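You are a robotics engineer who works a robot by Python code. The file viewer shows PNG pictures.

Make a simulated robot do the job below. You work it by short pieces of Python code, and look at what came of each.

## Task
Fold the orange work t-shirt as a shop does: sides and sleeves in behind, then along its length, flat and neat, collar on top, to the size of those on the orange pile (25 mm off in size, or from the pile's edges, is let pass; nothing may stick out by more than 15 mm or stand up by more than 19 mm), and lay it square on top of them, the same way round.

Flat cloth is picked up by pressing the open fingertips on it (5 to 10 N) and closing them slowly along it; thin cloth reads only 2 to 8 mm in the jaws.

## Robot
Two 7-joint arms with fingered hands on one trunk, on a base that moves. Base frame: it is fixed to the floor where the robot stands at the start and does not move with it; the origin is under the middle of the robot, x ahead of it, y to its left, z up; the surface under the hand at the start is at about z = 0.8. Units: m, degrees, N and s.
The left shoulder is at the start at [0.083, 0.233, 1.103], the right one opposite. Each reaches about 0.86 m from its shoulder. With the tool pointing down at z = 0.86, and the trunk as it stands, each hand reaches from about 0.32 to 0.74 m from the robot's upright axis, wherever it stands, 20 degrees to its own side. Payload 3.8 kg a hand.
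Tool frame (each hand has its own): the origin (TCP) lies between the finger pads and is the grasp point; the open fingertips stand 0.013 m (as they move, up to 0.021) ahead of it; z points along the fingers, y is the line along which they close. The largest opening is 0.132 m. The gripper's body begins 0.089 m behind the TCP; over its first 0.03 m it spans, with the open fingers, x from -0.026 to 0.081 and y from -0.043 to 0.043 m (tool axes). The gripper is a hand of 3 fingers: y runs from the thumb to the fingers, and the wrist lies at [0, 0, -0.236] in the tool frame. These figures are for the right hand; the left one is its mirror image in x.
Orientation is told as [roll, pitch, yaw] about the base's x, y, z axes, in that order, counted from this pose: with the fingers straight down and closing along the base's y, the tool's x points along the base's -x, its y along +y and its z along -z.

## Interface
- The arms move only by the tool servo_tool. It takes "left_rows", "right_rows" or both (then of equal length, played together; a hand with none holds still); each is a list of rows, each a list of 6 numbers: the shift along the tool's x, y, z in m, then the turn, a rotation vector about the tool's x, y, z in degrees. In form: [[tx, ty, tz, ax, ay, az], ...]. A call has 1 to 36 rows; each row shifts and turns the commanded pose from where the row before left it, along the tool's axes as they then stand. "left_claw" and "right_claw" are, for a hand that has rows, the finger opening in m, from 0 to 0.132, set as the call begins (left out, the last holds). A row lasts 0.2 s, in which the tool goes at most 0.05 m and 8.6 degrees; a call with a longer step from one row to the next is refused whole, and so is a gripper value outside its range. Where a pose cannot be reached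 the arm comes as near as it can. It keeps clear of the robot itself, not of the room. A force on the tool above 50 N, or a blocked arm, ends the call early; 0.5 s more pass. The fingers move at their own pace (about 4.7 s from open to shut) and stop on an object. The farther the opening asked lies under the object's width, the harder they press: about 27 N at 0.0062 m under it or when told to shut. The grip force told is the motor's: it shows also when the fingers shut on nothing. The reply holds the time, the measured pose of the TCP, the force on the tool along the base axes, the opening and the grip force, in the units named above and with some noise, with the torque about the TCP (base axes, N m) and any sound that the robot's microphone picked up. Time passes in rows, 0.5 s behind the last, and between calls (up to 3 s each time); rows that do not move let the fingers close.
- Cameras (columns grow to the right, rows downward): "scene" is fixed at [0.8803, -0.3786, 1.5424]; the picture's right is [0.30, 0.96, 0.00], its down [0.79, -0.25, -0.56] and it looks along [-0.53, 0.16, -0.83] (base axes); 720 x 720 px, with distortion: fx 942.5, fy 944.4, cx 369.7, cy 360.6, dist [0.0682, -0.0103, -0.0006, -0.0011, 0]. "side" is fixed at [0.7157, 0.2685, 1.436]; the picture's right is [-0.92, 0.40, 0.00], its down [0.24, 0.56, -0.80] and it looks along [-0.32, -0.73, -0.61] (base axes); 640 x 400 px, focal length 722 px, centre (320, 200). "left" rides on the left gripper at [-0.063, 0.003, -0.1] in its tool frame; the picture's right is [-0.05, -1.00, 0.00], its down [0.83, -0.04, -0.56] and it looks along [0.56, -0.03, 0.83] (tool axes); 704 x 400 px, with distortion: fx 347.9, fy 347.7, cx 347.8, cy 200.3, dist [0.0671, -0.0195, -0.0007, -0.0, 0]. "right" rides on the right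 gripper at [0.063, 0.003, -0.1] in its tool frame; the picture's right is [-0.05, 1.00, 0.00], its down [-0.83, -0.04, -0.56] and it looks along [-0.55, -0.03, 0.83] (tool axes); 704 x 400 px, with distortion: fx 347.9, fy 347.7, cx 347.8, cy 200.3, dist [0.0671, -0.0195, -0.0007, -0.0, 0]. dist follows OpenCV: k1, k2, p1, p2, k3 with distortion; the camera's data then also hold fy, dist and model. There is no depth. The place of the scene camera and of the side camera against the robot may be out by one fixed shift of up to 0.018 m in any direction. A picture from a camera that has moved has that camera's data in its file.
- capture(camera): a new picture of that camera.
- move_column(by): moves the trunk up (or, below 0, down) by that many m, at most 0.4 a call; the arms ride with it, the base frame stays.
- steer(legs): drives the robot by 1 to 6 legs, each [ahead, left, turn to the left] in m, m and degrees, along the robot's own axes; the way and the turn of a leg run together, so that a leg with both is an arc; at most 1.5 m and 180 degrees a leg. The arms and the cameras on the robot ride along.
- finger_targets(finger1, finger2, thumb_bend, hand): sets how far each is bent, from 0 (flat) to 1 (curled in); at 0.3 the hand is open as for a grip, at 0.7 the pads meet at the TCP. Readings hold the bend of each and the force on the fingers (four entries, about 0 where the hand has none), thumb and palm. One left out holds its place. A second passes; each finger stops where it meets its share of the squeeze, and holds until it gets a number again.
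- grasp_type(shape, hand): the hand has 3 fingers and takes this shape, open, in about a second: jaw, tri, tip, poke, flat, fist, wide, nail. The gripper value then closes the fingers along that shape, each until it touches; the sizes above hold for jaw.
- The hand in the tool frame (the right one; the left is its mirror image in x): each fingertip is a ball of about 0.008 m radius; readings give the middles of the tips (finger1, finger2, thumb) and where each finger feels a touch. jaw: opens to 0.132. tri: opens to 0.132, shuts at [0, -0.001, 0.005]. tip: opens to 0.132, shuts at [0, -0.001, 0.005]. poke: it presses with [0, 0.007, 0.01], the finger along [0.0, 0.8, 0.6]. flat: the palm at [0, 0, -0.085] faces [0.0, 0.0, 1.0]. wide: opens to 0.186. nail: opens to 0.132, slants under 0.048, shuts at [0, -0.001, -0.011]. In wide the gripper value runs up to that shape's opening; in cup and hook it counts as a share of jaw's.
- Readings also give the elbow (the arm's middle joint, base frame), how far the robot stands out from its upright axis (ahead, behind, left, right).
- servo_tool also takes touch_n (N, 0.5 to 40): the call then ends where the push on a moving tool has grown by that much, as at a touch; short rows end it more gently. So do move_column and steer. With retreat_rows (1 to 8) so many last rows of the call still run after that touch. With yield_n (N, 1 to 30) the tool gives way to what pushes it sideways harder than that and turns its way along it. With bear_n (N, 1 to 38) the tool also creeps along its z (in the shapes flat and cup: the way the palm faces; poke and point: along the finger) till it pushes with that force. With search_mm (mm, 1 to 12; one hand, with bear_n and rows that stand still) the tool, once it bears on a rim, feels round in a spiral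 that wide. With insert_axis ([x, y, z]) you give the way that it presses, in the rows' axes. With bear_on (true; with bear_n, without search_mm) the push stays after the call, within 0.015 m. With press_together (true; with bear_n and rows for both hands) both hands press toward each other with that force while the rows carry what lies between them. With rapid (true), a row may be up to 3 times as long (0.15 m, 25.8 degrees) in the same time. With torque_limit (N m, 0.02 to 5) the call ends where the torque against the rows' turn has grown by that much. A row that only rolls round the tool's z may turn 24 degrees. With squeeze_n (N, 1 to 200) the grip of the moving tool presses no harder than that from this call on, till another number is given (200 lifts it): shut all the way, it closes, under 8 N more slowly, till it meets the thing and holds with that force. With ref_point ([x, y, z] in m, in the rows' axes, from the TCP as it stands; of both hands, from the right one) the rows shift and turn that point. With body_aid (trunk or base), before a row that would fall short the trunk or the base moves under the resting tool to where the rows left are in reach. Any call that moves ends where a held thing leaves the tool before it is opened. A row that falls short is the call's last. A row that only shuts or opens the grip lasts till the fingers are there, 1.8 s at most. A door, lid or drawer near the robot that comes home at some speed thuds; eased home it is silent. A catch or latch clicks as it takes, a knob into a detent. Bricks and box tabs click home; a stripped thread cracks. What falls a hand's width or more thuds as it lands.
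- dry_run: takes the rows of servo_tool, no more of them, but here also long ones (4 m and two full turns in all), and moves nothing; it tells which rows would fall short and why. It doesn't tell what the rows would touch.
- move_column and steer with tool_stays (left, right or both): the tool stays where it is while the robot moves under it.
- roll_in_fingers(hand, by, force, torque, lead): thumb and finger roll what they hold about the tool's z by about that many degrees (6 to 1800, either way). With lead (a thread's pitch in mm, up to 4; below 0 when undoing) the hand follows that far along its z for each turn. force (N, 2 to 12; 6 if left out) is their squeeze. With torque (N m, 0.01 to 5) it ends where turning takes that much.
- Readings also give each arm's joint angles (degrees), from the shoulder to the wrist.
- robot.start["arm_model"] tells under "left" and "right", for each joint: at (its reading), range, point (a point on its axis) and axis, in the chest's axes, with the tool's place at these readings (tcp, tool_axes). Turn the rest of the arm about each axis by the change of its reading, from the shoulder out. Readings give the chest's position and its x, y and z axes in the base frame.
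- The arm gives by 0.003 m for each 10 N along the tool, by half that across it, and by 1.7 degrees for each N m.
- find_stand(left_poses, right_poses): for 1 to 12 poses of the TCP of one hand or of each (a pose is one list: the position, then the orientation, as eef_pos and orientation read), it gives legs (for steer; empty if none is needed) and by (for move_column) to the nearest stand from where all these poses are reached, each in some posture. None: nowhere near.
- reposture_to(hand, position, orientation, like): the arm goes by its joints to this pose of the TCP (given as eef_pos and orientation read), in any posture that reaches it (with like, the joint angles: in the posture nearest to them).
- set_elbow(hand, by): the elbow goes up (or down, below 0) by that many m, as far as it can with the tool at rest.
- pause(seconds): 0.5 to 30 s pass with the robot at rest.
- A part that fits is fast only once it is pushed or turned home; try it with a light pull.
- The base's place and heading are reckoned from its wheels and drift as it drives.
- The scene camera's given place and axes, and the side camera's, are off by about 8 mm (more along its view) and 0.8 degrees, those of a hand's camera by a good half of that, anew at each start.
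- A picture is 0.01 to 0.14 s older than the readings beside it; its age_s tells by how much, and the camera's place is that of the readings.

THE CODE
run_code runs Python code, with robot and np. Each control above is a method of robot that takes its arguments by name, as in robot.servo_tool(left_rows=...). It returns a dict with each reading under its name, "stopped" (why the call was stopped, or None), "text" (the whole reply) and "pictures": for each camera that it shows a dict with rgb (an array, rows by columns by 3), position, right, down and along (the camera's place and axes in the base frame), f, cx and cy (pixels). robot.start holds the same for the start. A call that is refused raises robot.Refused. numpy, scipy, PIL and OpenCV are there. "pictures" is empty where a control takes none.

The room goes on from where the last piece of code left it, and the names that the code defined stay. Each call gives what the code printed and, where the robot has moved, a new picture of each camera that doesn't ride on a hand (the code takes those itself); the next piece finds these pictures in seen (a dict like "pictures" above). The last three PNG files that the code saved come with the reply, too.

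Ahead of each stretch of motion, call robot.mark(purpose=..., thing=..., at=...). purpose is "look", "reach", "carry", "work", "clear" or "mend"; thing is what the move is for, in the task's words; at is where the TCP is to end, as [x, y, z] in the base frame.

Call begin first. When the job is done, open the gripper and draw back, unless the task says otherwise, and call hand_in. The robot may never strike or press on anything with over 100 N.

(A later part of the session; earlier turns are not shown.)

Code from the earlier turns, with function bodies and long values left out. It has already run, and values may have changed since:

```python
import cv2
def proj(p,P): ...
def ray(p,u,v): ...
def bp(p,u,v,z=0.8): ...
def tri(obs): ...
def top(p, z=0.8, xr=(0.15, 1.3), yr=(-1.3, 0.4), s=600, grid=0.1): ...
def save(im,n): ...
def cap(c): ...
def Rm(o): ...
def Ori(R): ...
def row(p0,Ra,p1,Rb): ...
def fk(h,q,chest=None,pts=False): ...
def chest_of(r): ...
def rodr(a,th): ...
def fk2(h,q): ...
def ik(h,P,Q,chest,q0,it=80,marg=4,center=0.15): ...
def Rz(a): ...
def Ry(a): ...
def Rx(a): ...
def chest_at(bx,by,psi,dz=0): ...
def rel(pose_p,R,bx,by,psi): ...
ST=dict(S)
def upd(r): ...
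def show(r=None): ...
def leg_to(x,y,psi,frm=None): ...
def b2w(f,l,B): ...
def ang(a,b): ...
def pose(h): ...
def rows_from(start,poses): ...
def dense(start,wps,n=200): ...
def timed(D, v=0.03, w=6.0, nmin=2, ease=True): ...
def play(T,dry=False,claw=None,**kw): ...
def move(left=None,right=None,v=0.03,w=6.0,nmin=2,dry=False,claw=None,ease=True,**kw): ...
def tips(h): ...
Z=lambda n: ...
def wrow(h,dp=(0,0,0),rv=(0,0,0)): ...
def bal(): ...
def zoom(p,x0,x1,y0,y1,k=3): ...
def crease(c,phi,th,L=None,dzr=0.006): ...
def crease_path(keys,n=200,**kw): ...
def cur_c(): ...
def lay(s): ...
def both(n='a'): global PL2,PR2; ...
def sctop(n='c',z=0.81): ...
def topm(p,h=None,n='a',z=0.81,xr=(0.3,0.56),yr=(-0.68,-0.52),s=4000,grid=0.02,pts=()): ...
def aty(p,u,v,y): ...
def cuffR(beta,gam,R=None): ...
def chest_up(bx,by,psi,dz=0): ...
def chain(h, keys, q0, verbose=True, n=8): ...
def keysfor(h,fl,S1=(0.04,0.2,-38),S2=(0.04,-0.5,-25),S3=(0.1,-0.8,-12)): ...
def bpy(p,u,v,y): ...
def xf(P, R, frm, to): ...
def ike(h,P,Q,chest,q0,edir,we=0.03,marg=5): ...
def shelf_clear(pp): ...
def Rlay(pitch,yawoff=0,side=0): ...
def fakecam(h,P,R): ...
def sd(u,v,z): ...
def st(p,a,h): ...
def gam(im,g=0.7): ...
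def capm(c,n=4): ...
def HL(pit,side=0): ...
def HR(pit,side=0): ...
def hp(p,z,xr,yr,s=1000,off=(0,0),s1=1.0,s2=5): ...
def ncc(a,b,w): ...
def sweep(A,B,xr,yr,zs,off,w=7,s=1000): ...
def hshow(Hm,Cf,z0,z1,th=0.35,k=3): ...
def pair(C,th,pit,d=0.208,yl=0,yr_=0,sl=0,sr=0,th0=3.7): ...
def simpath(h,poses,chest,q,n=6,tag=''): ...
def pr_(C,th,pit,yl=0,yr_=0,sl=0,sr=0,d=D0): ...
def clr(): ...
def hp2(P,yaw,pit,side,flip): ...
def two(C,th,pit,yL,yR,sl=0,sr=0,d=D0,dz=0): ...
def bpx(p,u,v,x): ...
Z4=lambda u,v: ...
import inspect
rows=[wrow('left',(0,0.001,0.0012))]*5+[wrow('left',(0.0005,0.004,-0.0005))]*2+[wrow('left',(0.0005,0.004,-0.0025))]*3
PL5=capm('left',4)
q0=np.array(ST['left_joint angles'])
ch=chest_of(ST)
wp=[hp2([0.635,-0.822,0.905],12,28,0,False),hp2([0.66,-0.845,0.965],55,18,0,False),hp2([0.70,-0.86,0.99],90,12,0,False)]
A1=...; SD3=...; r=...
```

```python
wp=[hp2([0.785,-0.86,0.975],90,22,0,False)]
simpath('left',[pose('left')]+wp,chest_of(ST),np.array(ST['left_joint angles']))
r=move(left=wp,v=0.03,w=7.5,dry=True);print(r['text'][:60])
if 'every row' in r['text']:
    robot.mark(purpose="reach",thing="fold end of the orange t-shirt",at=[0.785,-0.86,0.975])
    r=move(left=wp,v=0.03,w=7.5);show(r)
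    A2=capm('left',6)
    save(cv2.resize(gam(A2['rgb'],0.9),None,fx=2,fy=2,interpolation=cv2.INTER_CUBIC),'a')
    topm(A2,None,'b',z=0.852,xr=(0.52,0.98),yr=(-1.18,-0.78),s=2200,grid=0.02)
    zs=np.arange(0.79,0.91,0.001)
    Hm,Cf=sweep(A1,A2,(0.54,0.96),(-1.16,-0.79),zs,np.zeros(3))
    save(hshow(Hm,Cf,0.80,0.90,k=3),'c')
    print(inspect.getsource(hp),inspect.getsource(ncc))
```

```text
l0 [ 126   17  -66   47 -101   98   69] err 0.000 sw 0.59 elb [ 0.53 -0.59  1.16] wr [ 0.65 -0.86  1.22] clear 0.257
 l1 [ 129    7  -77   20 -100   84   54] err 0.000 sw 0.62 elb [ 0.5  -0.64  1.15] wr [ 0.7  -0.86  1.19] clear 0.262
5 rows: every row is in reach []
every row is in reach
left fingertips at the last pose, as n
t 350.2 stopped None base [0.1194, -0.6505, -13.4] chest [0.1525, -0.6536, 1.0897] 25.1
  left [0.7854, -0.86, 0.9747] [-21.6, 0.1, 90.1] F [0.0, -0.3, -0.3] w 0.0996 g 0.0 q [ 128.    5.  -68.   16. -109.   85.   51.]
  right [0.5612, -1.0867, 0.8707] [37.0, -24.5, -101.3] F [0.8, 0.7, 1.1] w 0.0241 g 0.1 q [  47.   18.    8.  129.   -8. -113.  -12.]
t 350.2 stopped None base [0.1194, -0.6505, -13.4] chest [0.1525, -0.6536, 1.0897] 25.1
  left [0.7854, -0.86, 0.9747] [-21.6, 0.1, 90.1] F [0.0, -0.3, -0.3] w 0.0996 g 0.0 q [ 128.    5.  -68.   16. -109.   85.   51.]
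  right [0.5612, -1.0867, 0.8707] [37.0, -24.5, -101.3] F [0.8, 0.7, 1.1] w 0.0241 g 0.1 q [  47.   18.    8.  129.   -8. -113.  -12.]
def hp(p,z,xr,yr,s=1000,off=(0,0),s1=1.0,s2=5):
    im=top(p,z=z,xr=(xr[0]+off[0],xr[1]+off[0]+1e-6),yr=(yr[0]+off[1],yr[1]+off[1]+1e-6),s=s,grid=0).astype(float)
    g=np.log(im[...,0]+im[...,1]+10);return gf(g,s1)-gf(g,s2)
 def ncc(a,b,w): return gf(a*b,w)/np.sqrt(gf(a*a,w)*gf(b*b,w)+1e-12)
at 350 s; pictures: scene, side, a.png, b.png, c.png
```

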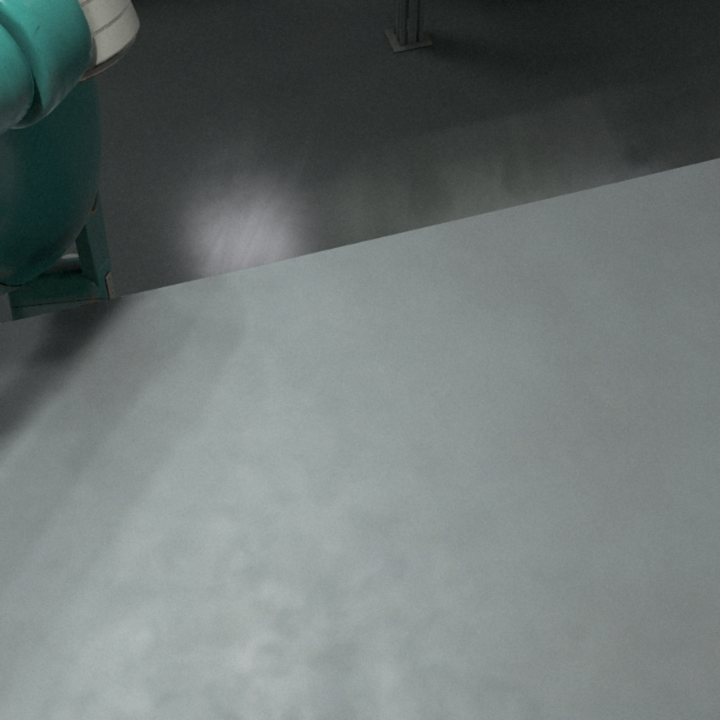

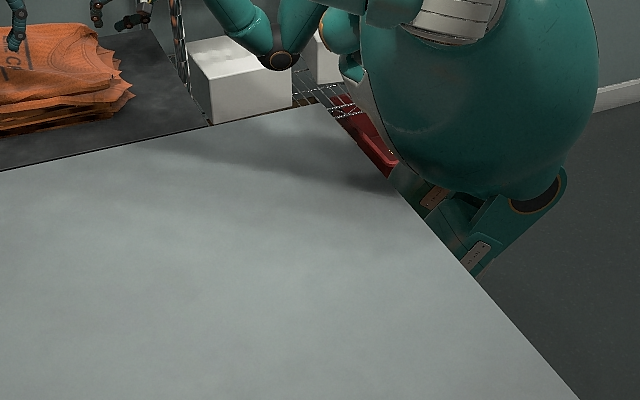

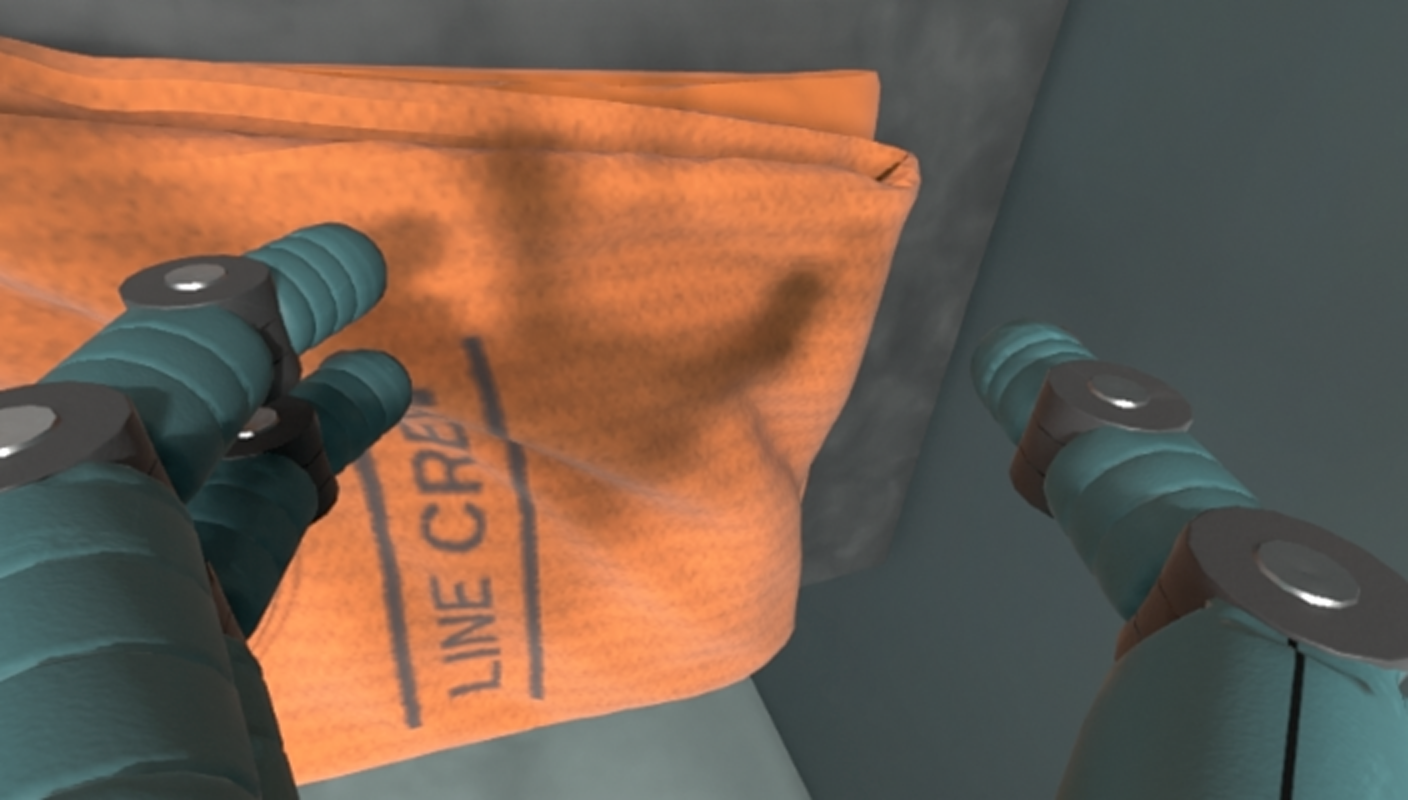

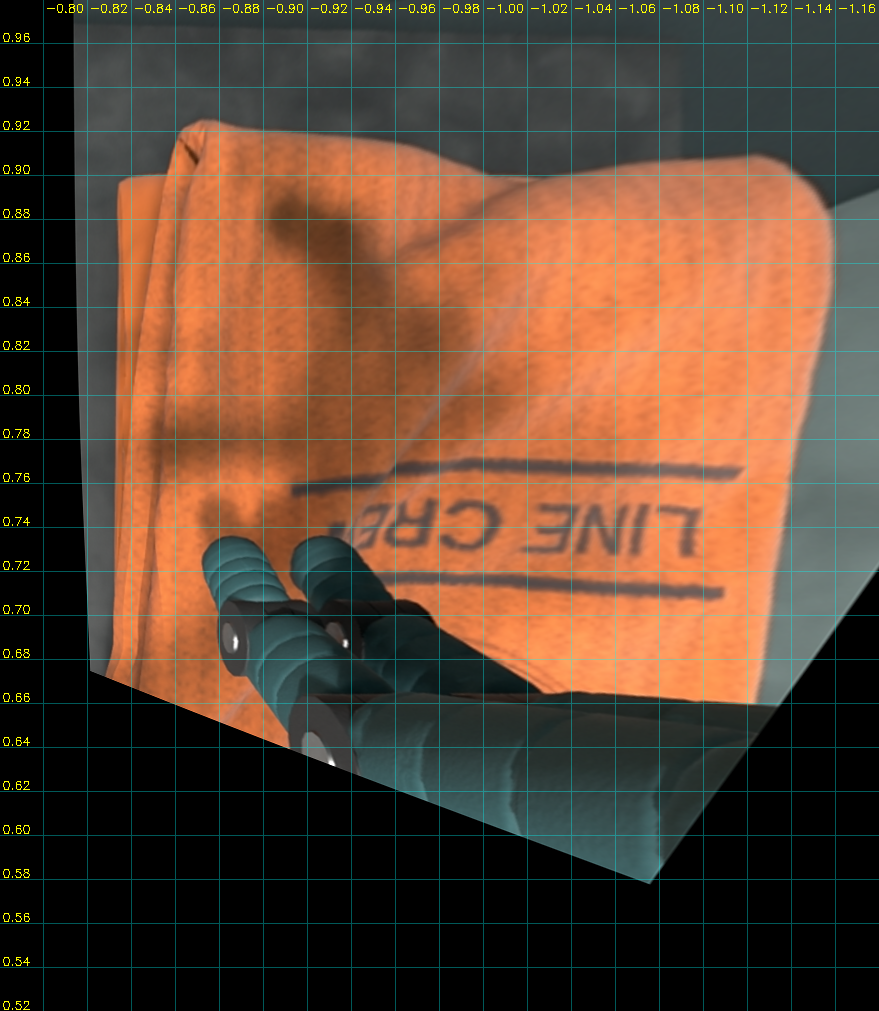

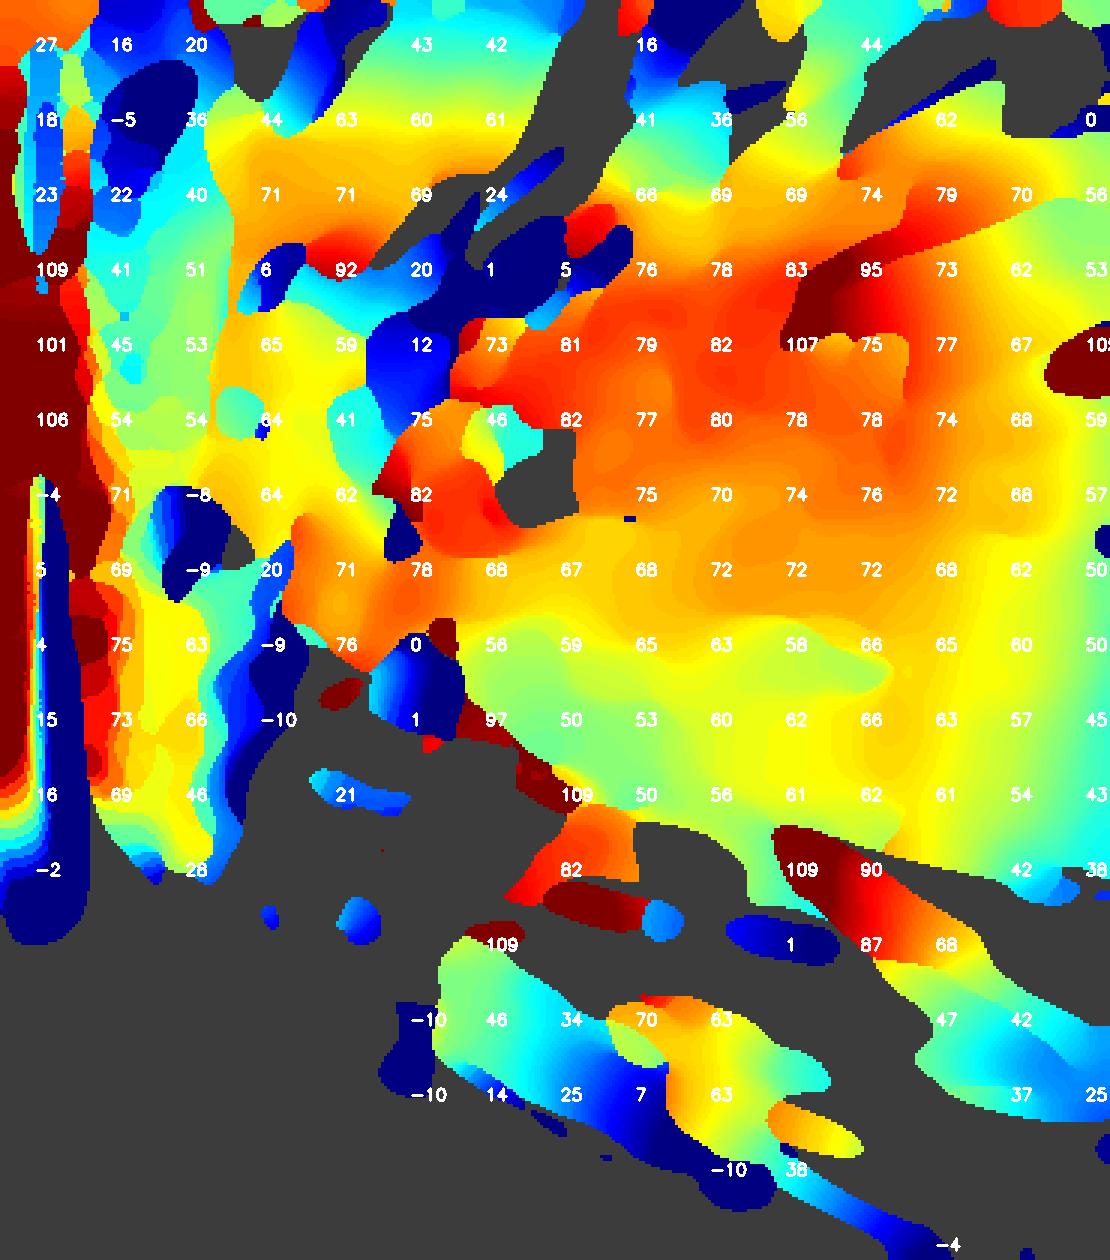

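```python
for nm,a,b in [('pile fold corner',(1150,78),(877,72)),('fold corner crease',(1176,160),(903,158)),('fold corner in',(1148,178),(878,181)),('bar2 +y',(771,299),(471,338)),('bar2 -y',(746,633),(537,698)),('bar1 -y',(645,638),(414,726)),('L corner',(679,617),(453,697))]:
    X,e=tri([(A1,a[0]/2,a[1]/2),(A2,b[0]/2,b[1]/2)]);print(nm,np.round(X,3),np.round(e[0],4))
for nm,a,b in [('bar1 -y',(645,638),(139,181)),('neck -y tip',(366,603),(585,205)),('hem corner',(328,11),(625,610)),('sh corner',(252,100),(655,490)),('pile tip -y',(323,541),(690,308))]:
    X,e=tri([(A1,a[0]/2,a[1]/2),(SD3,b[0]/6,b[1]/6)]);print('A1/side',nm,np.round(X,3),np.round(e[0],4))
# finger joints in tool frame from left-camera pixels
p,R=pose('left');cam=dict(A2)
def tool_pt(u,v,xt):
    o,d=ray(cam,u/2,v/2);o=R.T@(o-p);d=R.T@d;return np.round(o+d*(xt-o[0])/d[0],3)
print('closed f1 distal',tool_pt(542,272,-0.022),'mid',tool_pt(345,382,-0.023),'tip',tool_pt(660,290,-0.012))
print('closed thumb distal',tool_pt(820,365,-0.010),'mid',tool_pt(1042,492,-0.012))
print('0.024 f1 distal',tool_pt(436,272,-0.022),'mid',tool_pt(210,392,-0.023))
print('0.1 f1 distal',tool_pt(195,278,-0.022),'mid',tool_pt(0,428,-0.023))
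print(ST['left_finger bend'] if 'left_finger bend' in ST else [(k,ST[k]) for k in ST if 'bend' in k])
c,C=chest_of(ST)
for h in('left','right'):
    pp=fk2(h,np.array(ST[h+'_joint angles']))[3];print(h,np.round(c+pp@C.T,3))
```

```text
pile fold corner [ 0.911 -0.838  0.833] 0.0
fold corner crease [ 0.905 -0.859  0.865] 0.0002
fold corner in [ 0.896 -0.866  0.866] 0.0002
bar2 +y [ 0.756 -0.904  0.869] 0.0002
bar2 -y [ 0.763 -1.086  0.873] 0.0007
bar1 -y [ 0.713 -1.085  0.869] 0.0005
L corner [ 0.73  -1.074  0.868] 0.0003
A1/side bar1 -y [ 0.713 -1.058  0.891] 0.0037
A1/side neck -y tip [ 0.595 -1.034  0.871] 0.0024
A1/side hem corner [ 0.624 -0.823  0.848] 0.0009
A1/side sh corner [ 0.608 -0.841  0.872] 0.0002
A1/side pile tip -y [ 0.57  -1.035  0.831] 0.003
closed f1 distal [-0.022  0.022 -0.01 ] mid [-0.023  0.036 -0.041] tip [-0.012  0.007  0.008]
closed thumb distal [-0.01  -0.018 -0.011] mid [-0.012 -0.038 -0.041]
0.024 f1 distal [-0.022  0.036 -0.011] mid [-0.023  0.047 -0.044]
0.1 f1 distal [-0.022  0.064 -0.017] mid [-0.023  0.06  -0.05 ]
[('left_bend', [0.4, 0.4, 0.4]), ('right_bend', [0.63, 0.63, 0.63])]
left [[ 0.21  -0.489  1.081]
 [ 0.251 -0.437  1.103]
 [ 0.329 -0.493  1.116]
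 [ 0.493 -0.647  1.15 ]
 [ 0.575 -0.702  1.163]
 [ 0.698 -0.86   1.195]
 [ 0.718 -0.86   1.143]]
right [[ 0.13  -0.827  1.081]
 [ 0.13  -0.896  1.08 ]
 [ 0.161 -0.925  0.994]
 [ 0.261 -0.996  0.802]
 [ 0.334 -0.998  0.87 ]
 [ 0.437 -0.982  1.043]
 [ 0.466 -1.007  1.003]]
at 350 s; pictures: none, as the robot has not moved
```

```python
wp=[hp2([0.85,-0.885,0.94],75,45,0,False),hp2([0.888,-0.897,0.902],62,60,0,False)]
simpath('left',[pose('left')]+wp+[hp2([0.888,-0.897,0.862],62,60,0,False),hp2([0.895,-0.94,0.862],55,60,0,False)],chest_of(ST),np.array(ST['left_joint angles']))
r=move(left=wp,v=0.015,w=4.5,dry=True);print(r['text'][:260])
```

```text
l0 [ 128    5  -69   16 -108   85   51] err 0.000 sw 0.62 elb [ 0.49 -0.65  1.15] wr [ 0.7  -0.86  1.19] clear 0.289
 l1 [ 121   18  -85   45 -118   60   63] err 0.000 sw 0.60 elb [ 0.54 -0.58  1.12] wr [ 0.69 -0.84  1.11] clear 0.288
 l2 [ 115   21  -95   49 -135   36   73] err 0.000 sw 0.59 elb [ 0.55 -0.55  1.09] wr [ 0.71 -0.8   1.02] clear 0.302
 l3 [ 113   19  -98   45 -138   33   78] err 0.000 sw 0.60 elb [ 0.55 -0.56  1.07] wr [ 0.71 -0.8   0.98] clear 0.338
 l4 [ 110    2  -90   11 -104   20   29] err 0.001 sw 0.62 elb [ 0.5  -0.64  1.04] wr [ 0.73 -0.82  0.98] clear 0.329
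13 rows: every row is in reach []
every row is in reach
left fingertips at the last pose, as now bent (base frame): [[0.872, -0.876, 0.85], [0.861, -0.897, 0.85], [0.917, -0.913, 0.953]]
at 350 s; pictures: scene, side
```

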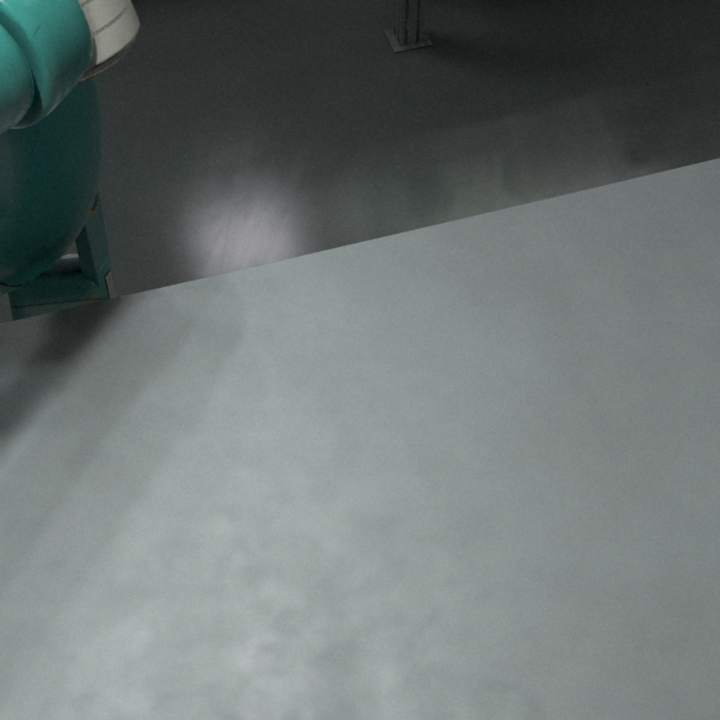

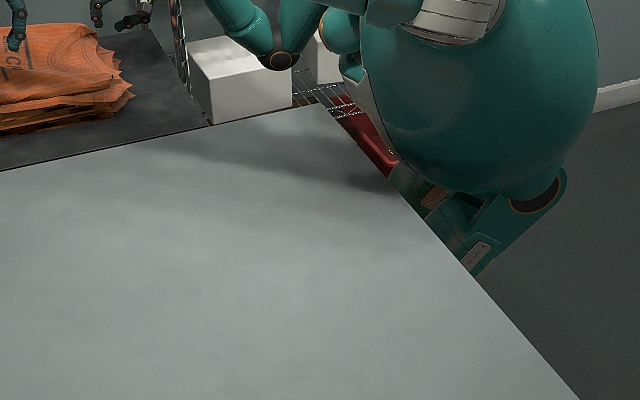

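```python
wp=[hp2([0.85,-0.885,0.945],75,45,0,False),hp2([0.888,-0.897,0.905],62,64,0,False)]
r=move(left=wp,v=0.012,w=3.8,dry=True);print(r['text'][:60])
if 'every row' in r['text']:
    robot.mark(purpose="reach",thing="fold end of the orange t-shirt",at=[0.888,-0.897,0.905])
    r=move(left=wp,v=0.012,w=3.8,claw={'left':0.013});show(r)
    A3=capm('left',6)
    save(cv2.resize(gam(A3['rgb'],0.8),None,fx=2,fy=2,interpolation=cv2.INTER_CUBIC),'a')
    topm(A3,'left','b',z=0.862,xr=(0.78,0.98),yr=(-1.16,-0.80),s=3000,grid=0.02)
    print(tips('left'),A3['position'])
```

```text
16 rows: every row is in reach []
every row is in reach
left fingertips at the last pose, as n
t 353.8 stopped None base [0.1194, -0.6505, -13.4] chest [0.1524, -0.6538, 1.0897] 25.1
  left [0.8881, -0.898, 0.9053] [-64.2, -0.1, 61.8] F [-0.1, -0.8, -0.6] w 0.0126 g 0.0 q [ 109.   22.  -83.   52. -150.   39.   74.]
  right [0.561, -1.0869, 0.8707] [37.0, -24.5, -101.3] F [0.5, 0.8, 1.0] w 0.0241 g 0.0 q [  46.   18.    8.  129.   -8. -113.  -12.]
t 353.8 stopped None base [0.1194, -0.6505, -13.4] chest [0.1524, -0.6538, 1.0897] 25.1
  left [0.8881, -0.898, 0.9053] [-64.2, -0.1, 61.8] F [-0.1, -0.8, -0.6] w 0.0126 g 0.0 q [ 109.   22.  -83.   52. -150.   39.   74.]
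  right [0.561, -1.0869, 0.8707] [37.0, -24.5, -101.3] F [0.5, 0.8, 1.0] w 0.0241 g 0.0 q [  46.   18.    8.  129.   -8. -113.  -12.]
[[ 0.892 -0.886  0.89 ]
 [ 0.88  -0.908  0.89 ]
 [ 0.897 -0.902  0.917]] [ 0.837 -0.8    0.947]
at 354 s; pictures: scene, side, a.png, b.png
```

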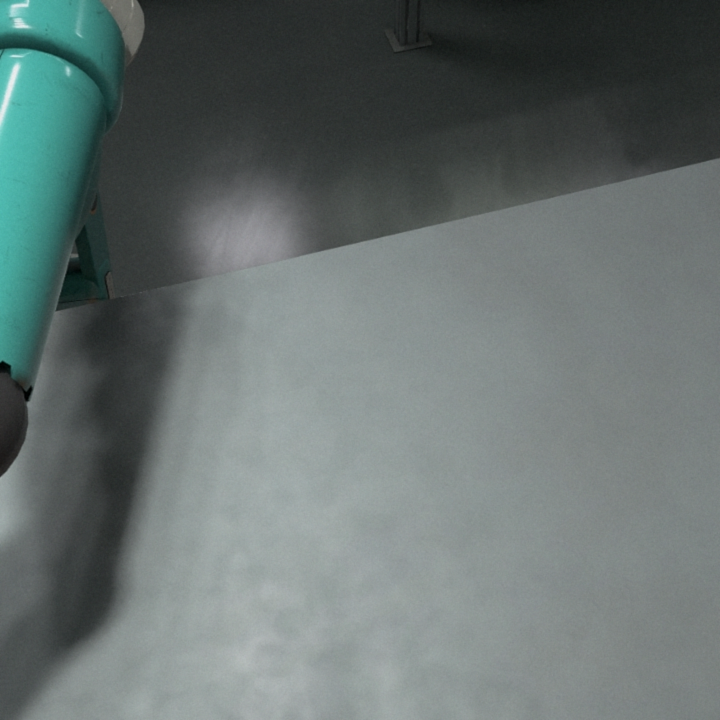

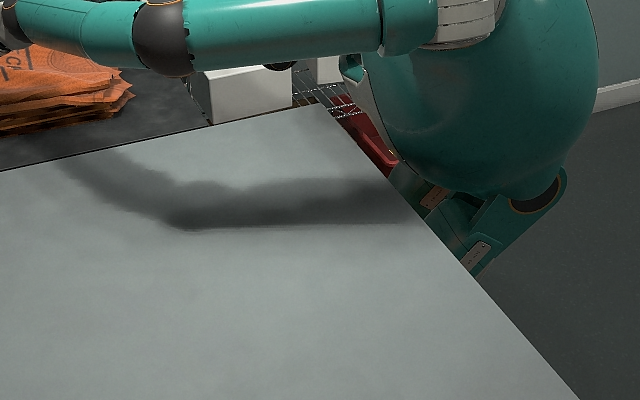

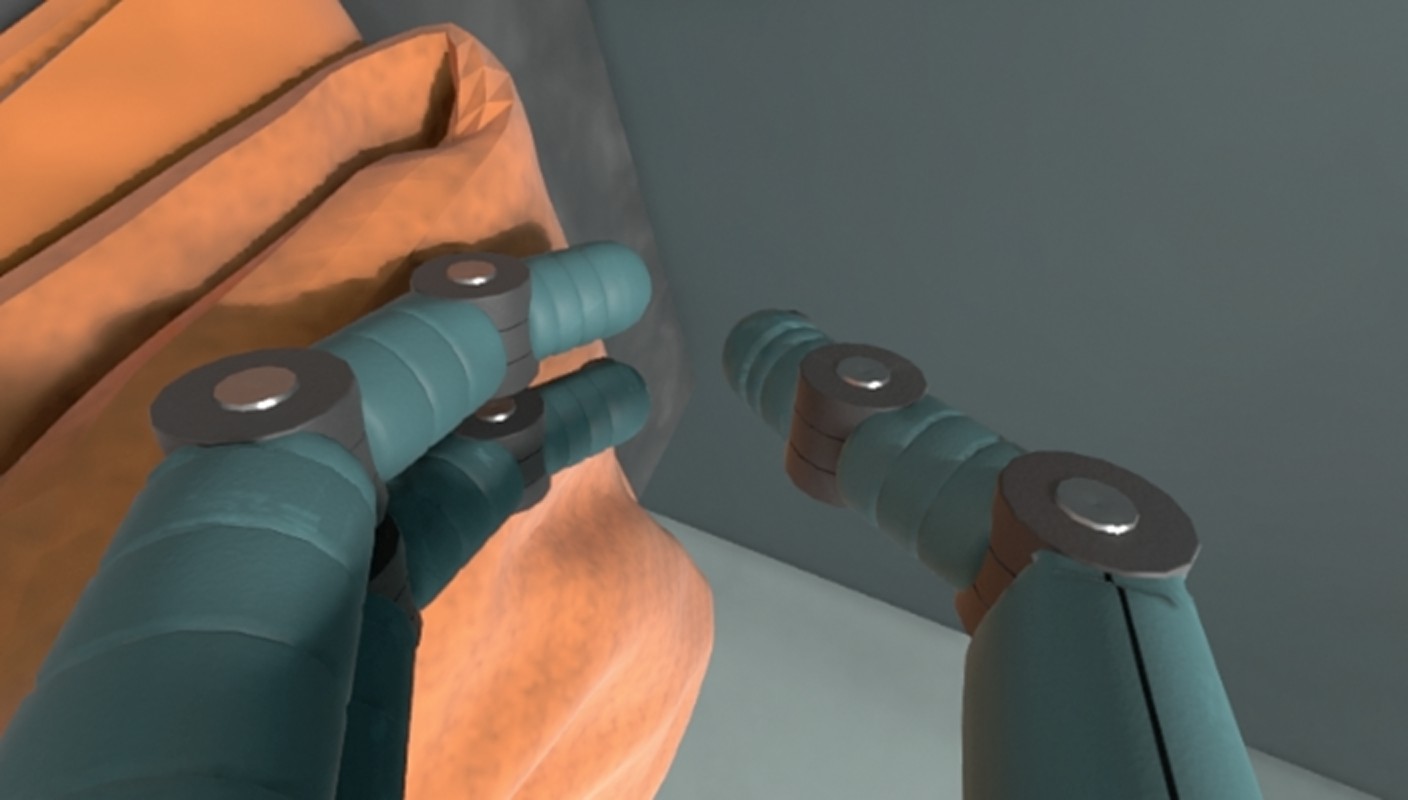

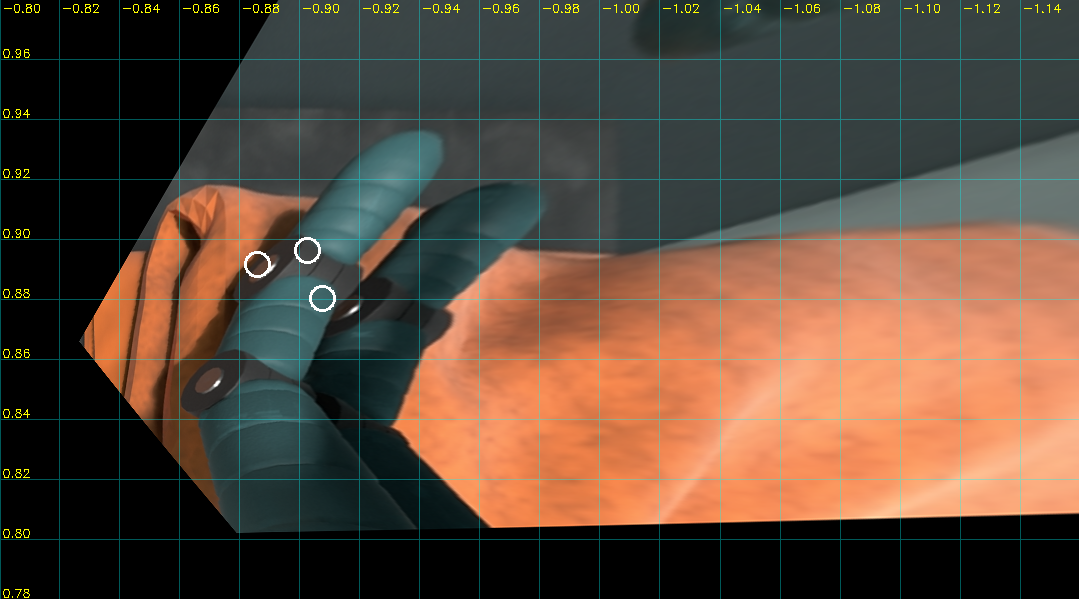

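```python
def dn(h): return [float(v) for v in pose(h)[1].T@np.array([0,0,-1.])]
robot.mark(purpose="work",thing="press the fold of the orange t-shirt flat",at=[0.893,-0.895,0.872])
r=move(left=[hp2([0.893,-0.895,0.884],62,64,0,False)],v=0.007,w=3);print(r['left_contact_force'])
try:
    r=robot.servo_tool(left_rows=Z(8),bear_n=4,insert_axis=dn('left'));upd(r);show(r);print(r['text'][:400])
except robot.Refused as e: print('refused',e)
A4=capm('left',4)
save(cv2.resize(gam(A4['rgb'],0.8),None,fx=2,fy=2,interpolation=cv2.INTER_CUBIC),'a')
```

```text
t 355.3 stopped None base [0.1194, -0.6505, -13.4] chest [0.1523, -0.6538, 1.0897] 25.1
  left [0.8928, -0.8949, 0.884] [-64.1, -0.1, 61.9] F [0.4, -0.9, -0.1] w 0.0126 g 0.1 q [ 107.   21.  -83.   49. -152.   37.   74.]
  right [0.561, -1.0869, 0.8707] [37.0, -24.5, -101.3] F [0.5, 0.7, 1.1] w 0.0241 g 0.0 q [  46.   18.    8.  129.   -8. -113.  -12.]
[0.4, -0.9, -0.1]
t 357.2 stopped None base [0.1194, -0.6505, -13.4] chest [0.1521, -0.6537, 1.0897] 25.1
  left [0.8922, -0.8946, 0.8755] [-64.1, -0.2, 61.8] F [0.3, -0.6, 2.6] w 0.0126 g 0.0 q [ 106.   20.  -83.   48. -153.   36.   75.]
  right [0.5608, -1.0868, 0.8707] [37.0, -24.5, -101.3] F [0.4, 0.8, 1.1] w 0.0241 g 0.1 q [  46.   18.    8.  129.   -8. -113.  -12.]
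time: 357.2
left_eef_pos: [0.8922, -0.8946, 0.8755]
left_orientation: [-64.1, -0.2, 61.8]
left_contact_force: [0.3, -0.6, 2.6]
left_mean force: [0.18, -0.9, 0.92]
left_ft_torque: [0.08, 0.06, 0.07]
left_width: 0.0126
left_gripper_force: 0.0
left_shape: jaw
left_bend: [0.67, 0.67, 0.66]
left_finger forces: [0.0, 0.0, 0.1, 0.1, 0.1, 0.0]
left_fingertips: [[-0.0114, 0.0141, 0.0048], [0.0122, 0.0135,
at 357 s; pictures: scene, side, a.png
```

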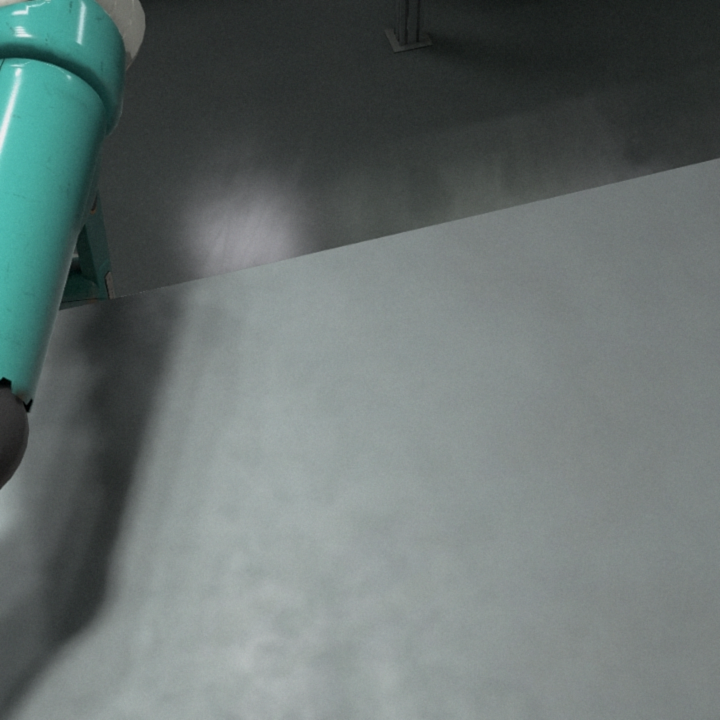

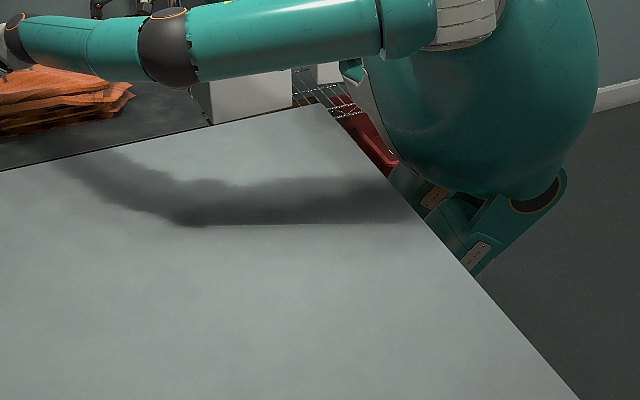

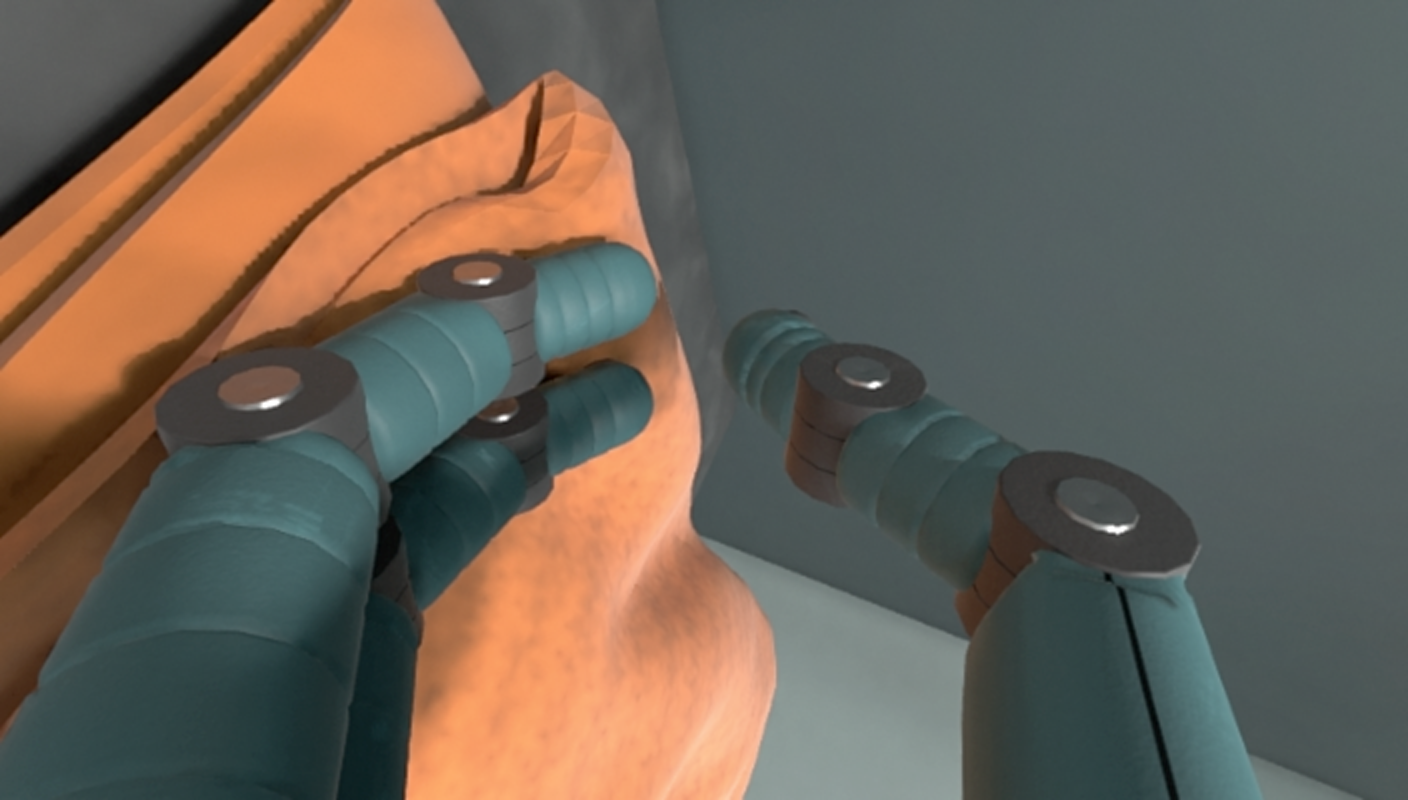

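```python
for z in (0.84,0.85,0.86,0.87): print(z,np.round(bp(A4,550/2,74/2,z),3),np.round(bp(A4,633/2,165/2,z),3),np.round(bp(A4,700/2,440/2,z),3))
print('pile edge',[np.round(bp(A4,u/2,v/2,0.832),3).tolist() for u,v in [(440,5),(488,100),(340,5),(0,365)]])
print('lower edge',[np.round(bp(A4,u/2,v/2,0.837),3).tolist() for u,v in [(480,108),(340,190),(245,295),(0,545)]])
topm(A4,'left','b',z=0.845,xr=(0.78,0.98),yr=(-1.0,-0.80),s=4000,grid=0.02)
```

```text
0.84 [ 0.924 -0.865  0.84 ] [ 0.938 -0.896  0.84 ] [ 0.93 -1.01  0.84]
0.85 [ 0.913 -0.856  0.85 ] [ 0.926 -0.883  0.85 ] [ 0.918 -0.982  0.85 ]
0.86 [ 0.902 -0.848  0.86 ] [ 0.913 -0.87   0.86 ] [ 0.907 -0.954  0.86 ]
0.87 [ 0.892 -0.839  0.87 ] [ 0.9   -0.858  0.87 ] [ 0.895 -0.927  0.87 ]
pile edge [[0.916, -0.85, 0.832], [0.916, -0.866, 0.832], [0.901, -0.841, 0.832], [0.845, -0.844, 0.832]]
lower edge [[0.909, -0.862, 0.837], [0.882, -0.853, 0.837], [0.864, -0.853, 0.837], [0.831, -0.852, 0.837]]
at 357 s; pictures: b.png
```

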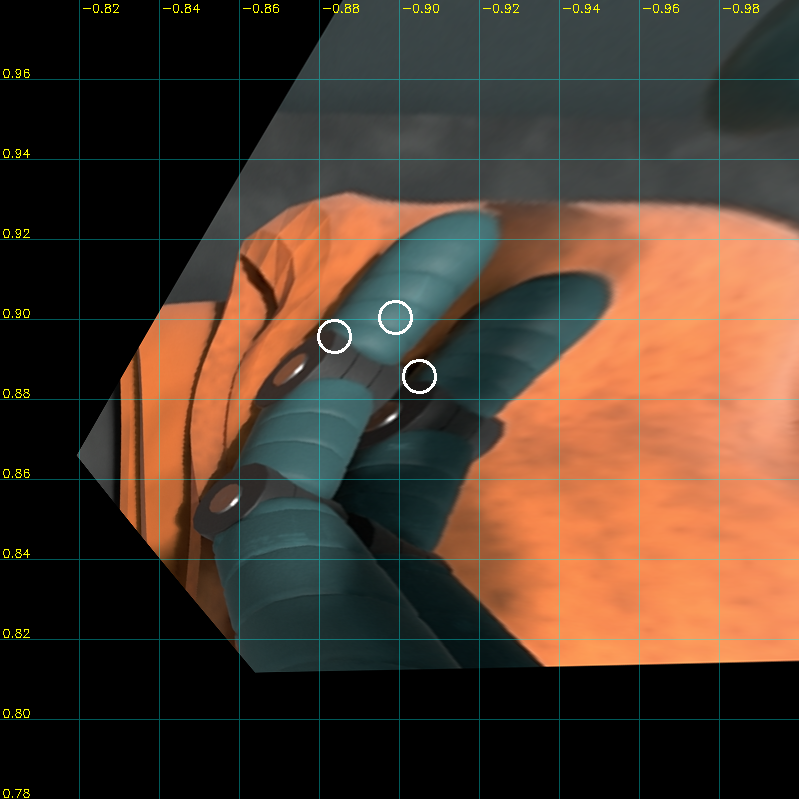

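```python
robot.mark(purpose="work",thing="smooth the fold corner of the orange t-shirt out to the pile's edge",at=[0.892,-0.881,0.875])
r=robot.servo_tool(left_rows=[wrow('left',(0,0.002,0))]*7+Z(1),bear_n=3,insert_axis=dn('left'));upd(r);show(r)
A5=capm('left',4);SD4=capm('side',4)
save(cv2.resize(gam(A5['rgb'],0.8),None,fx=2,fy=2,interpolation=cv2.INTER_CUBIC),'a')
topm(A5,'left','b',z=0.845,xr=(0.78,0.98),yr=(-1.0,-0.80),s=4000,grid=0.02)
save(gam(zoom(SD4,0,200,0,150,6),0.7),'c')
```

```text
t 359.1 stopped None base [0.1194, -0.6505, -13.4] chest [0.1521, -0.6539, 1.0897] 25.1
  left [0.8925, -0.8818, 0.875] [-64.1, 0.1, 61.9] F [0.0, -3.2, 2.5] w 0.0133 g 0.0 q [ 106.   23.  -82.   52. -155.   37.   76.]
  right [0.5605, -1.087, 0.8707] [37.0, -24.4, -101.3] F [0.6, 0.8, 1.0] w 0.0241 g 0.1 q [  46.   18.    8.  129.   -8. -113.  -12.]
at 359 s; pictures: scene, side, a.png, b.png, c.png
```

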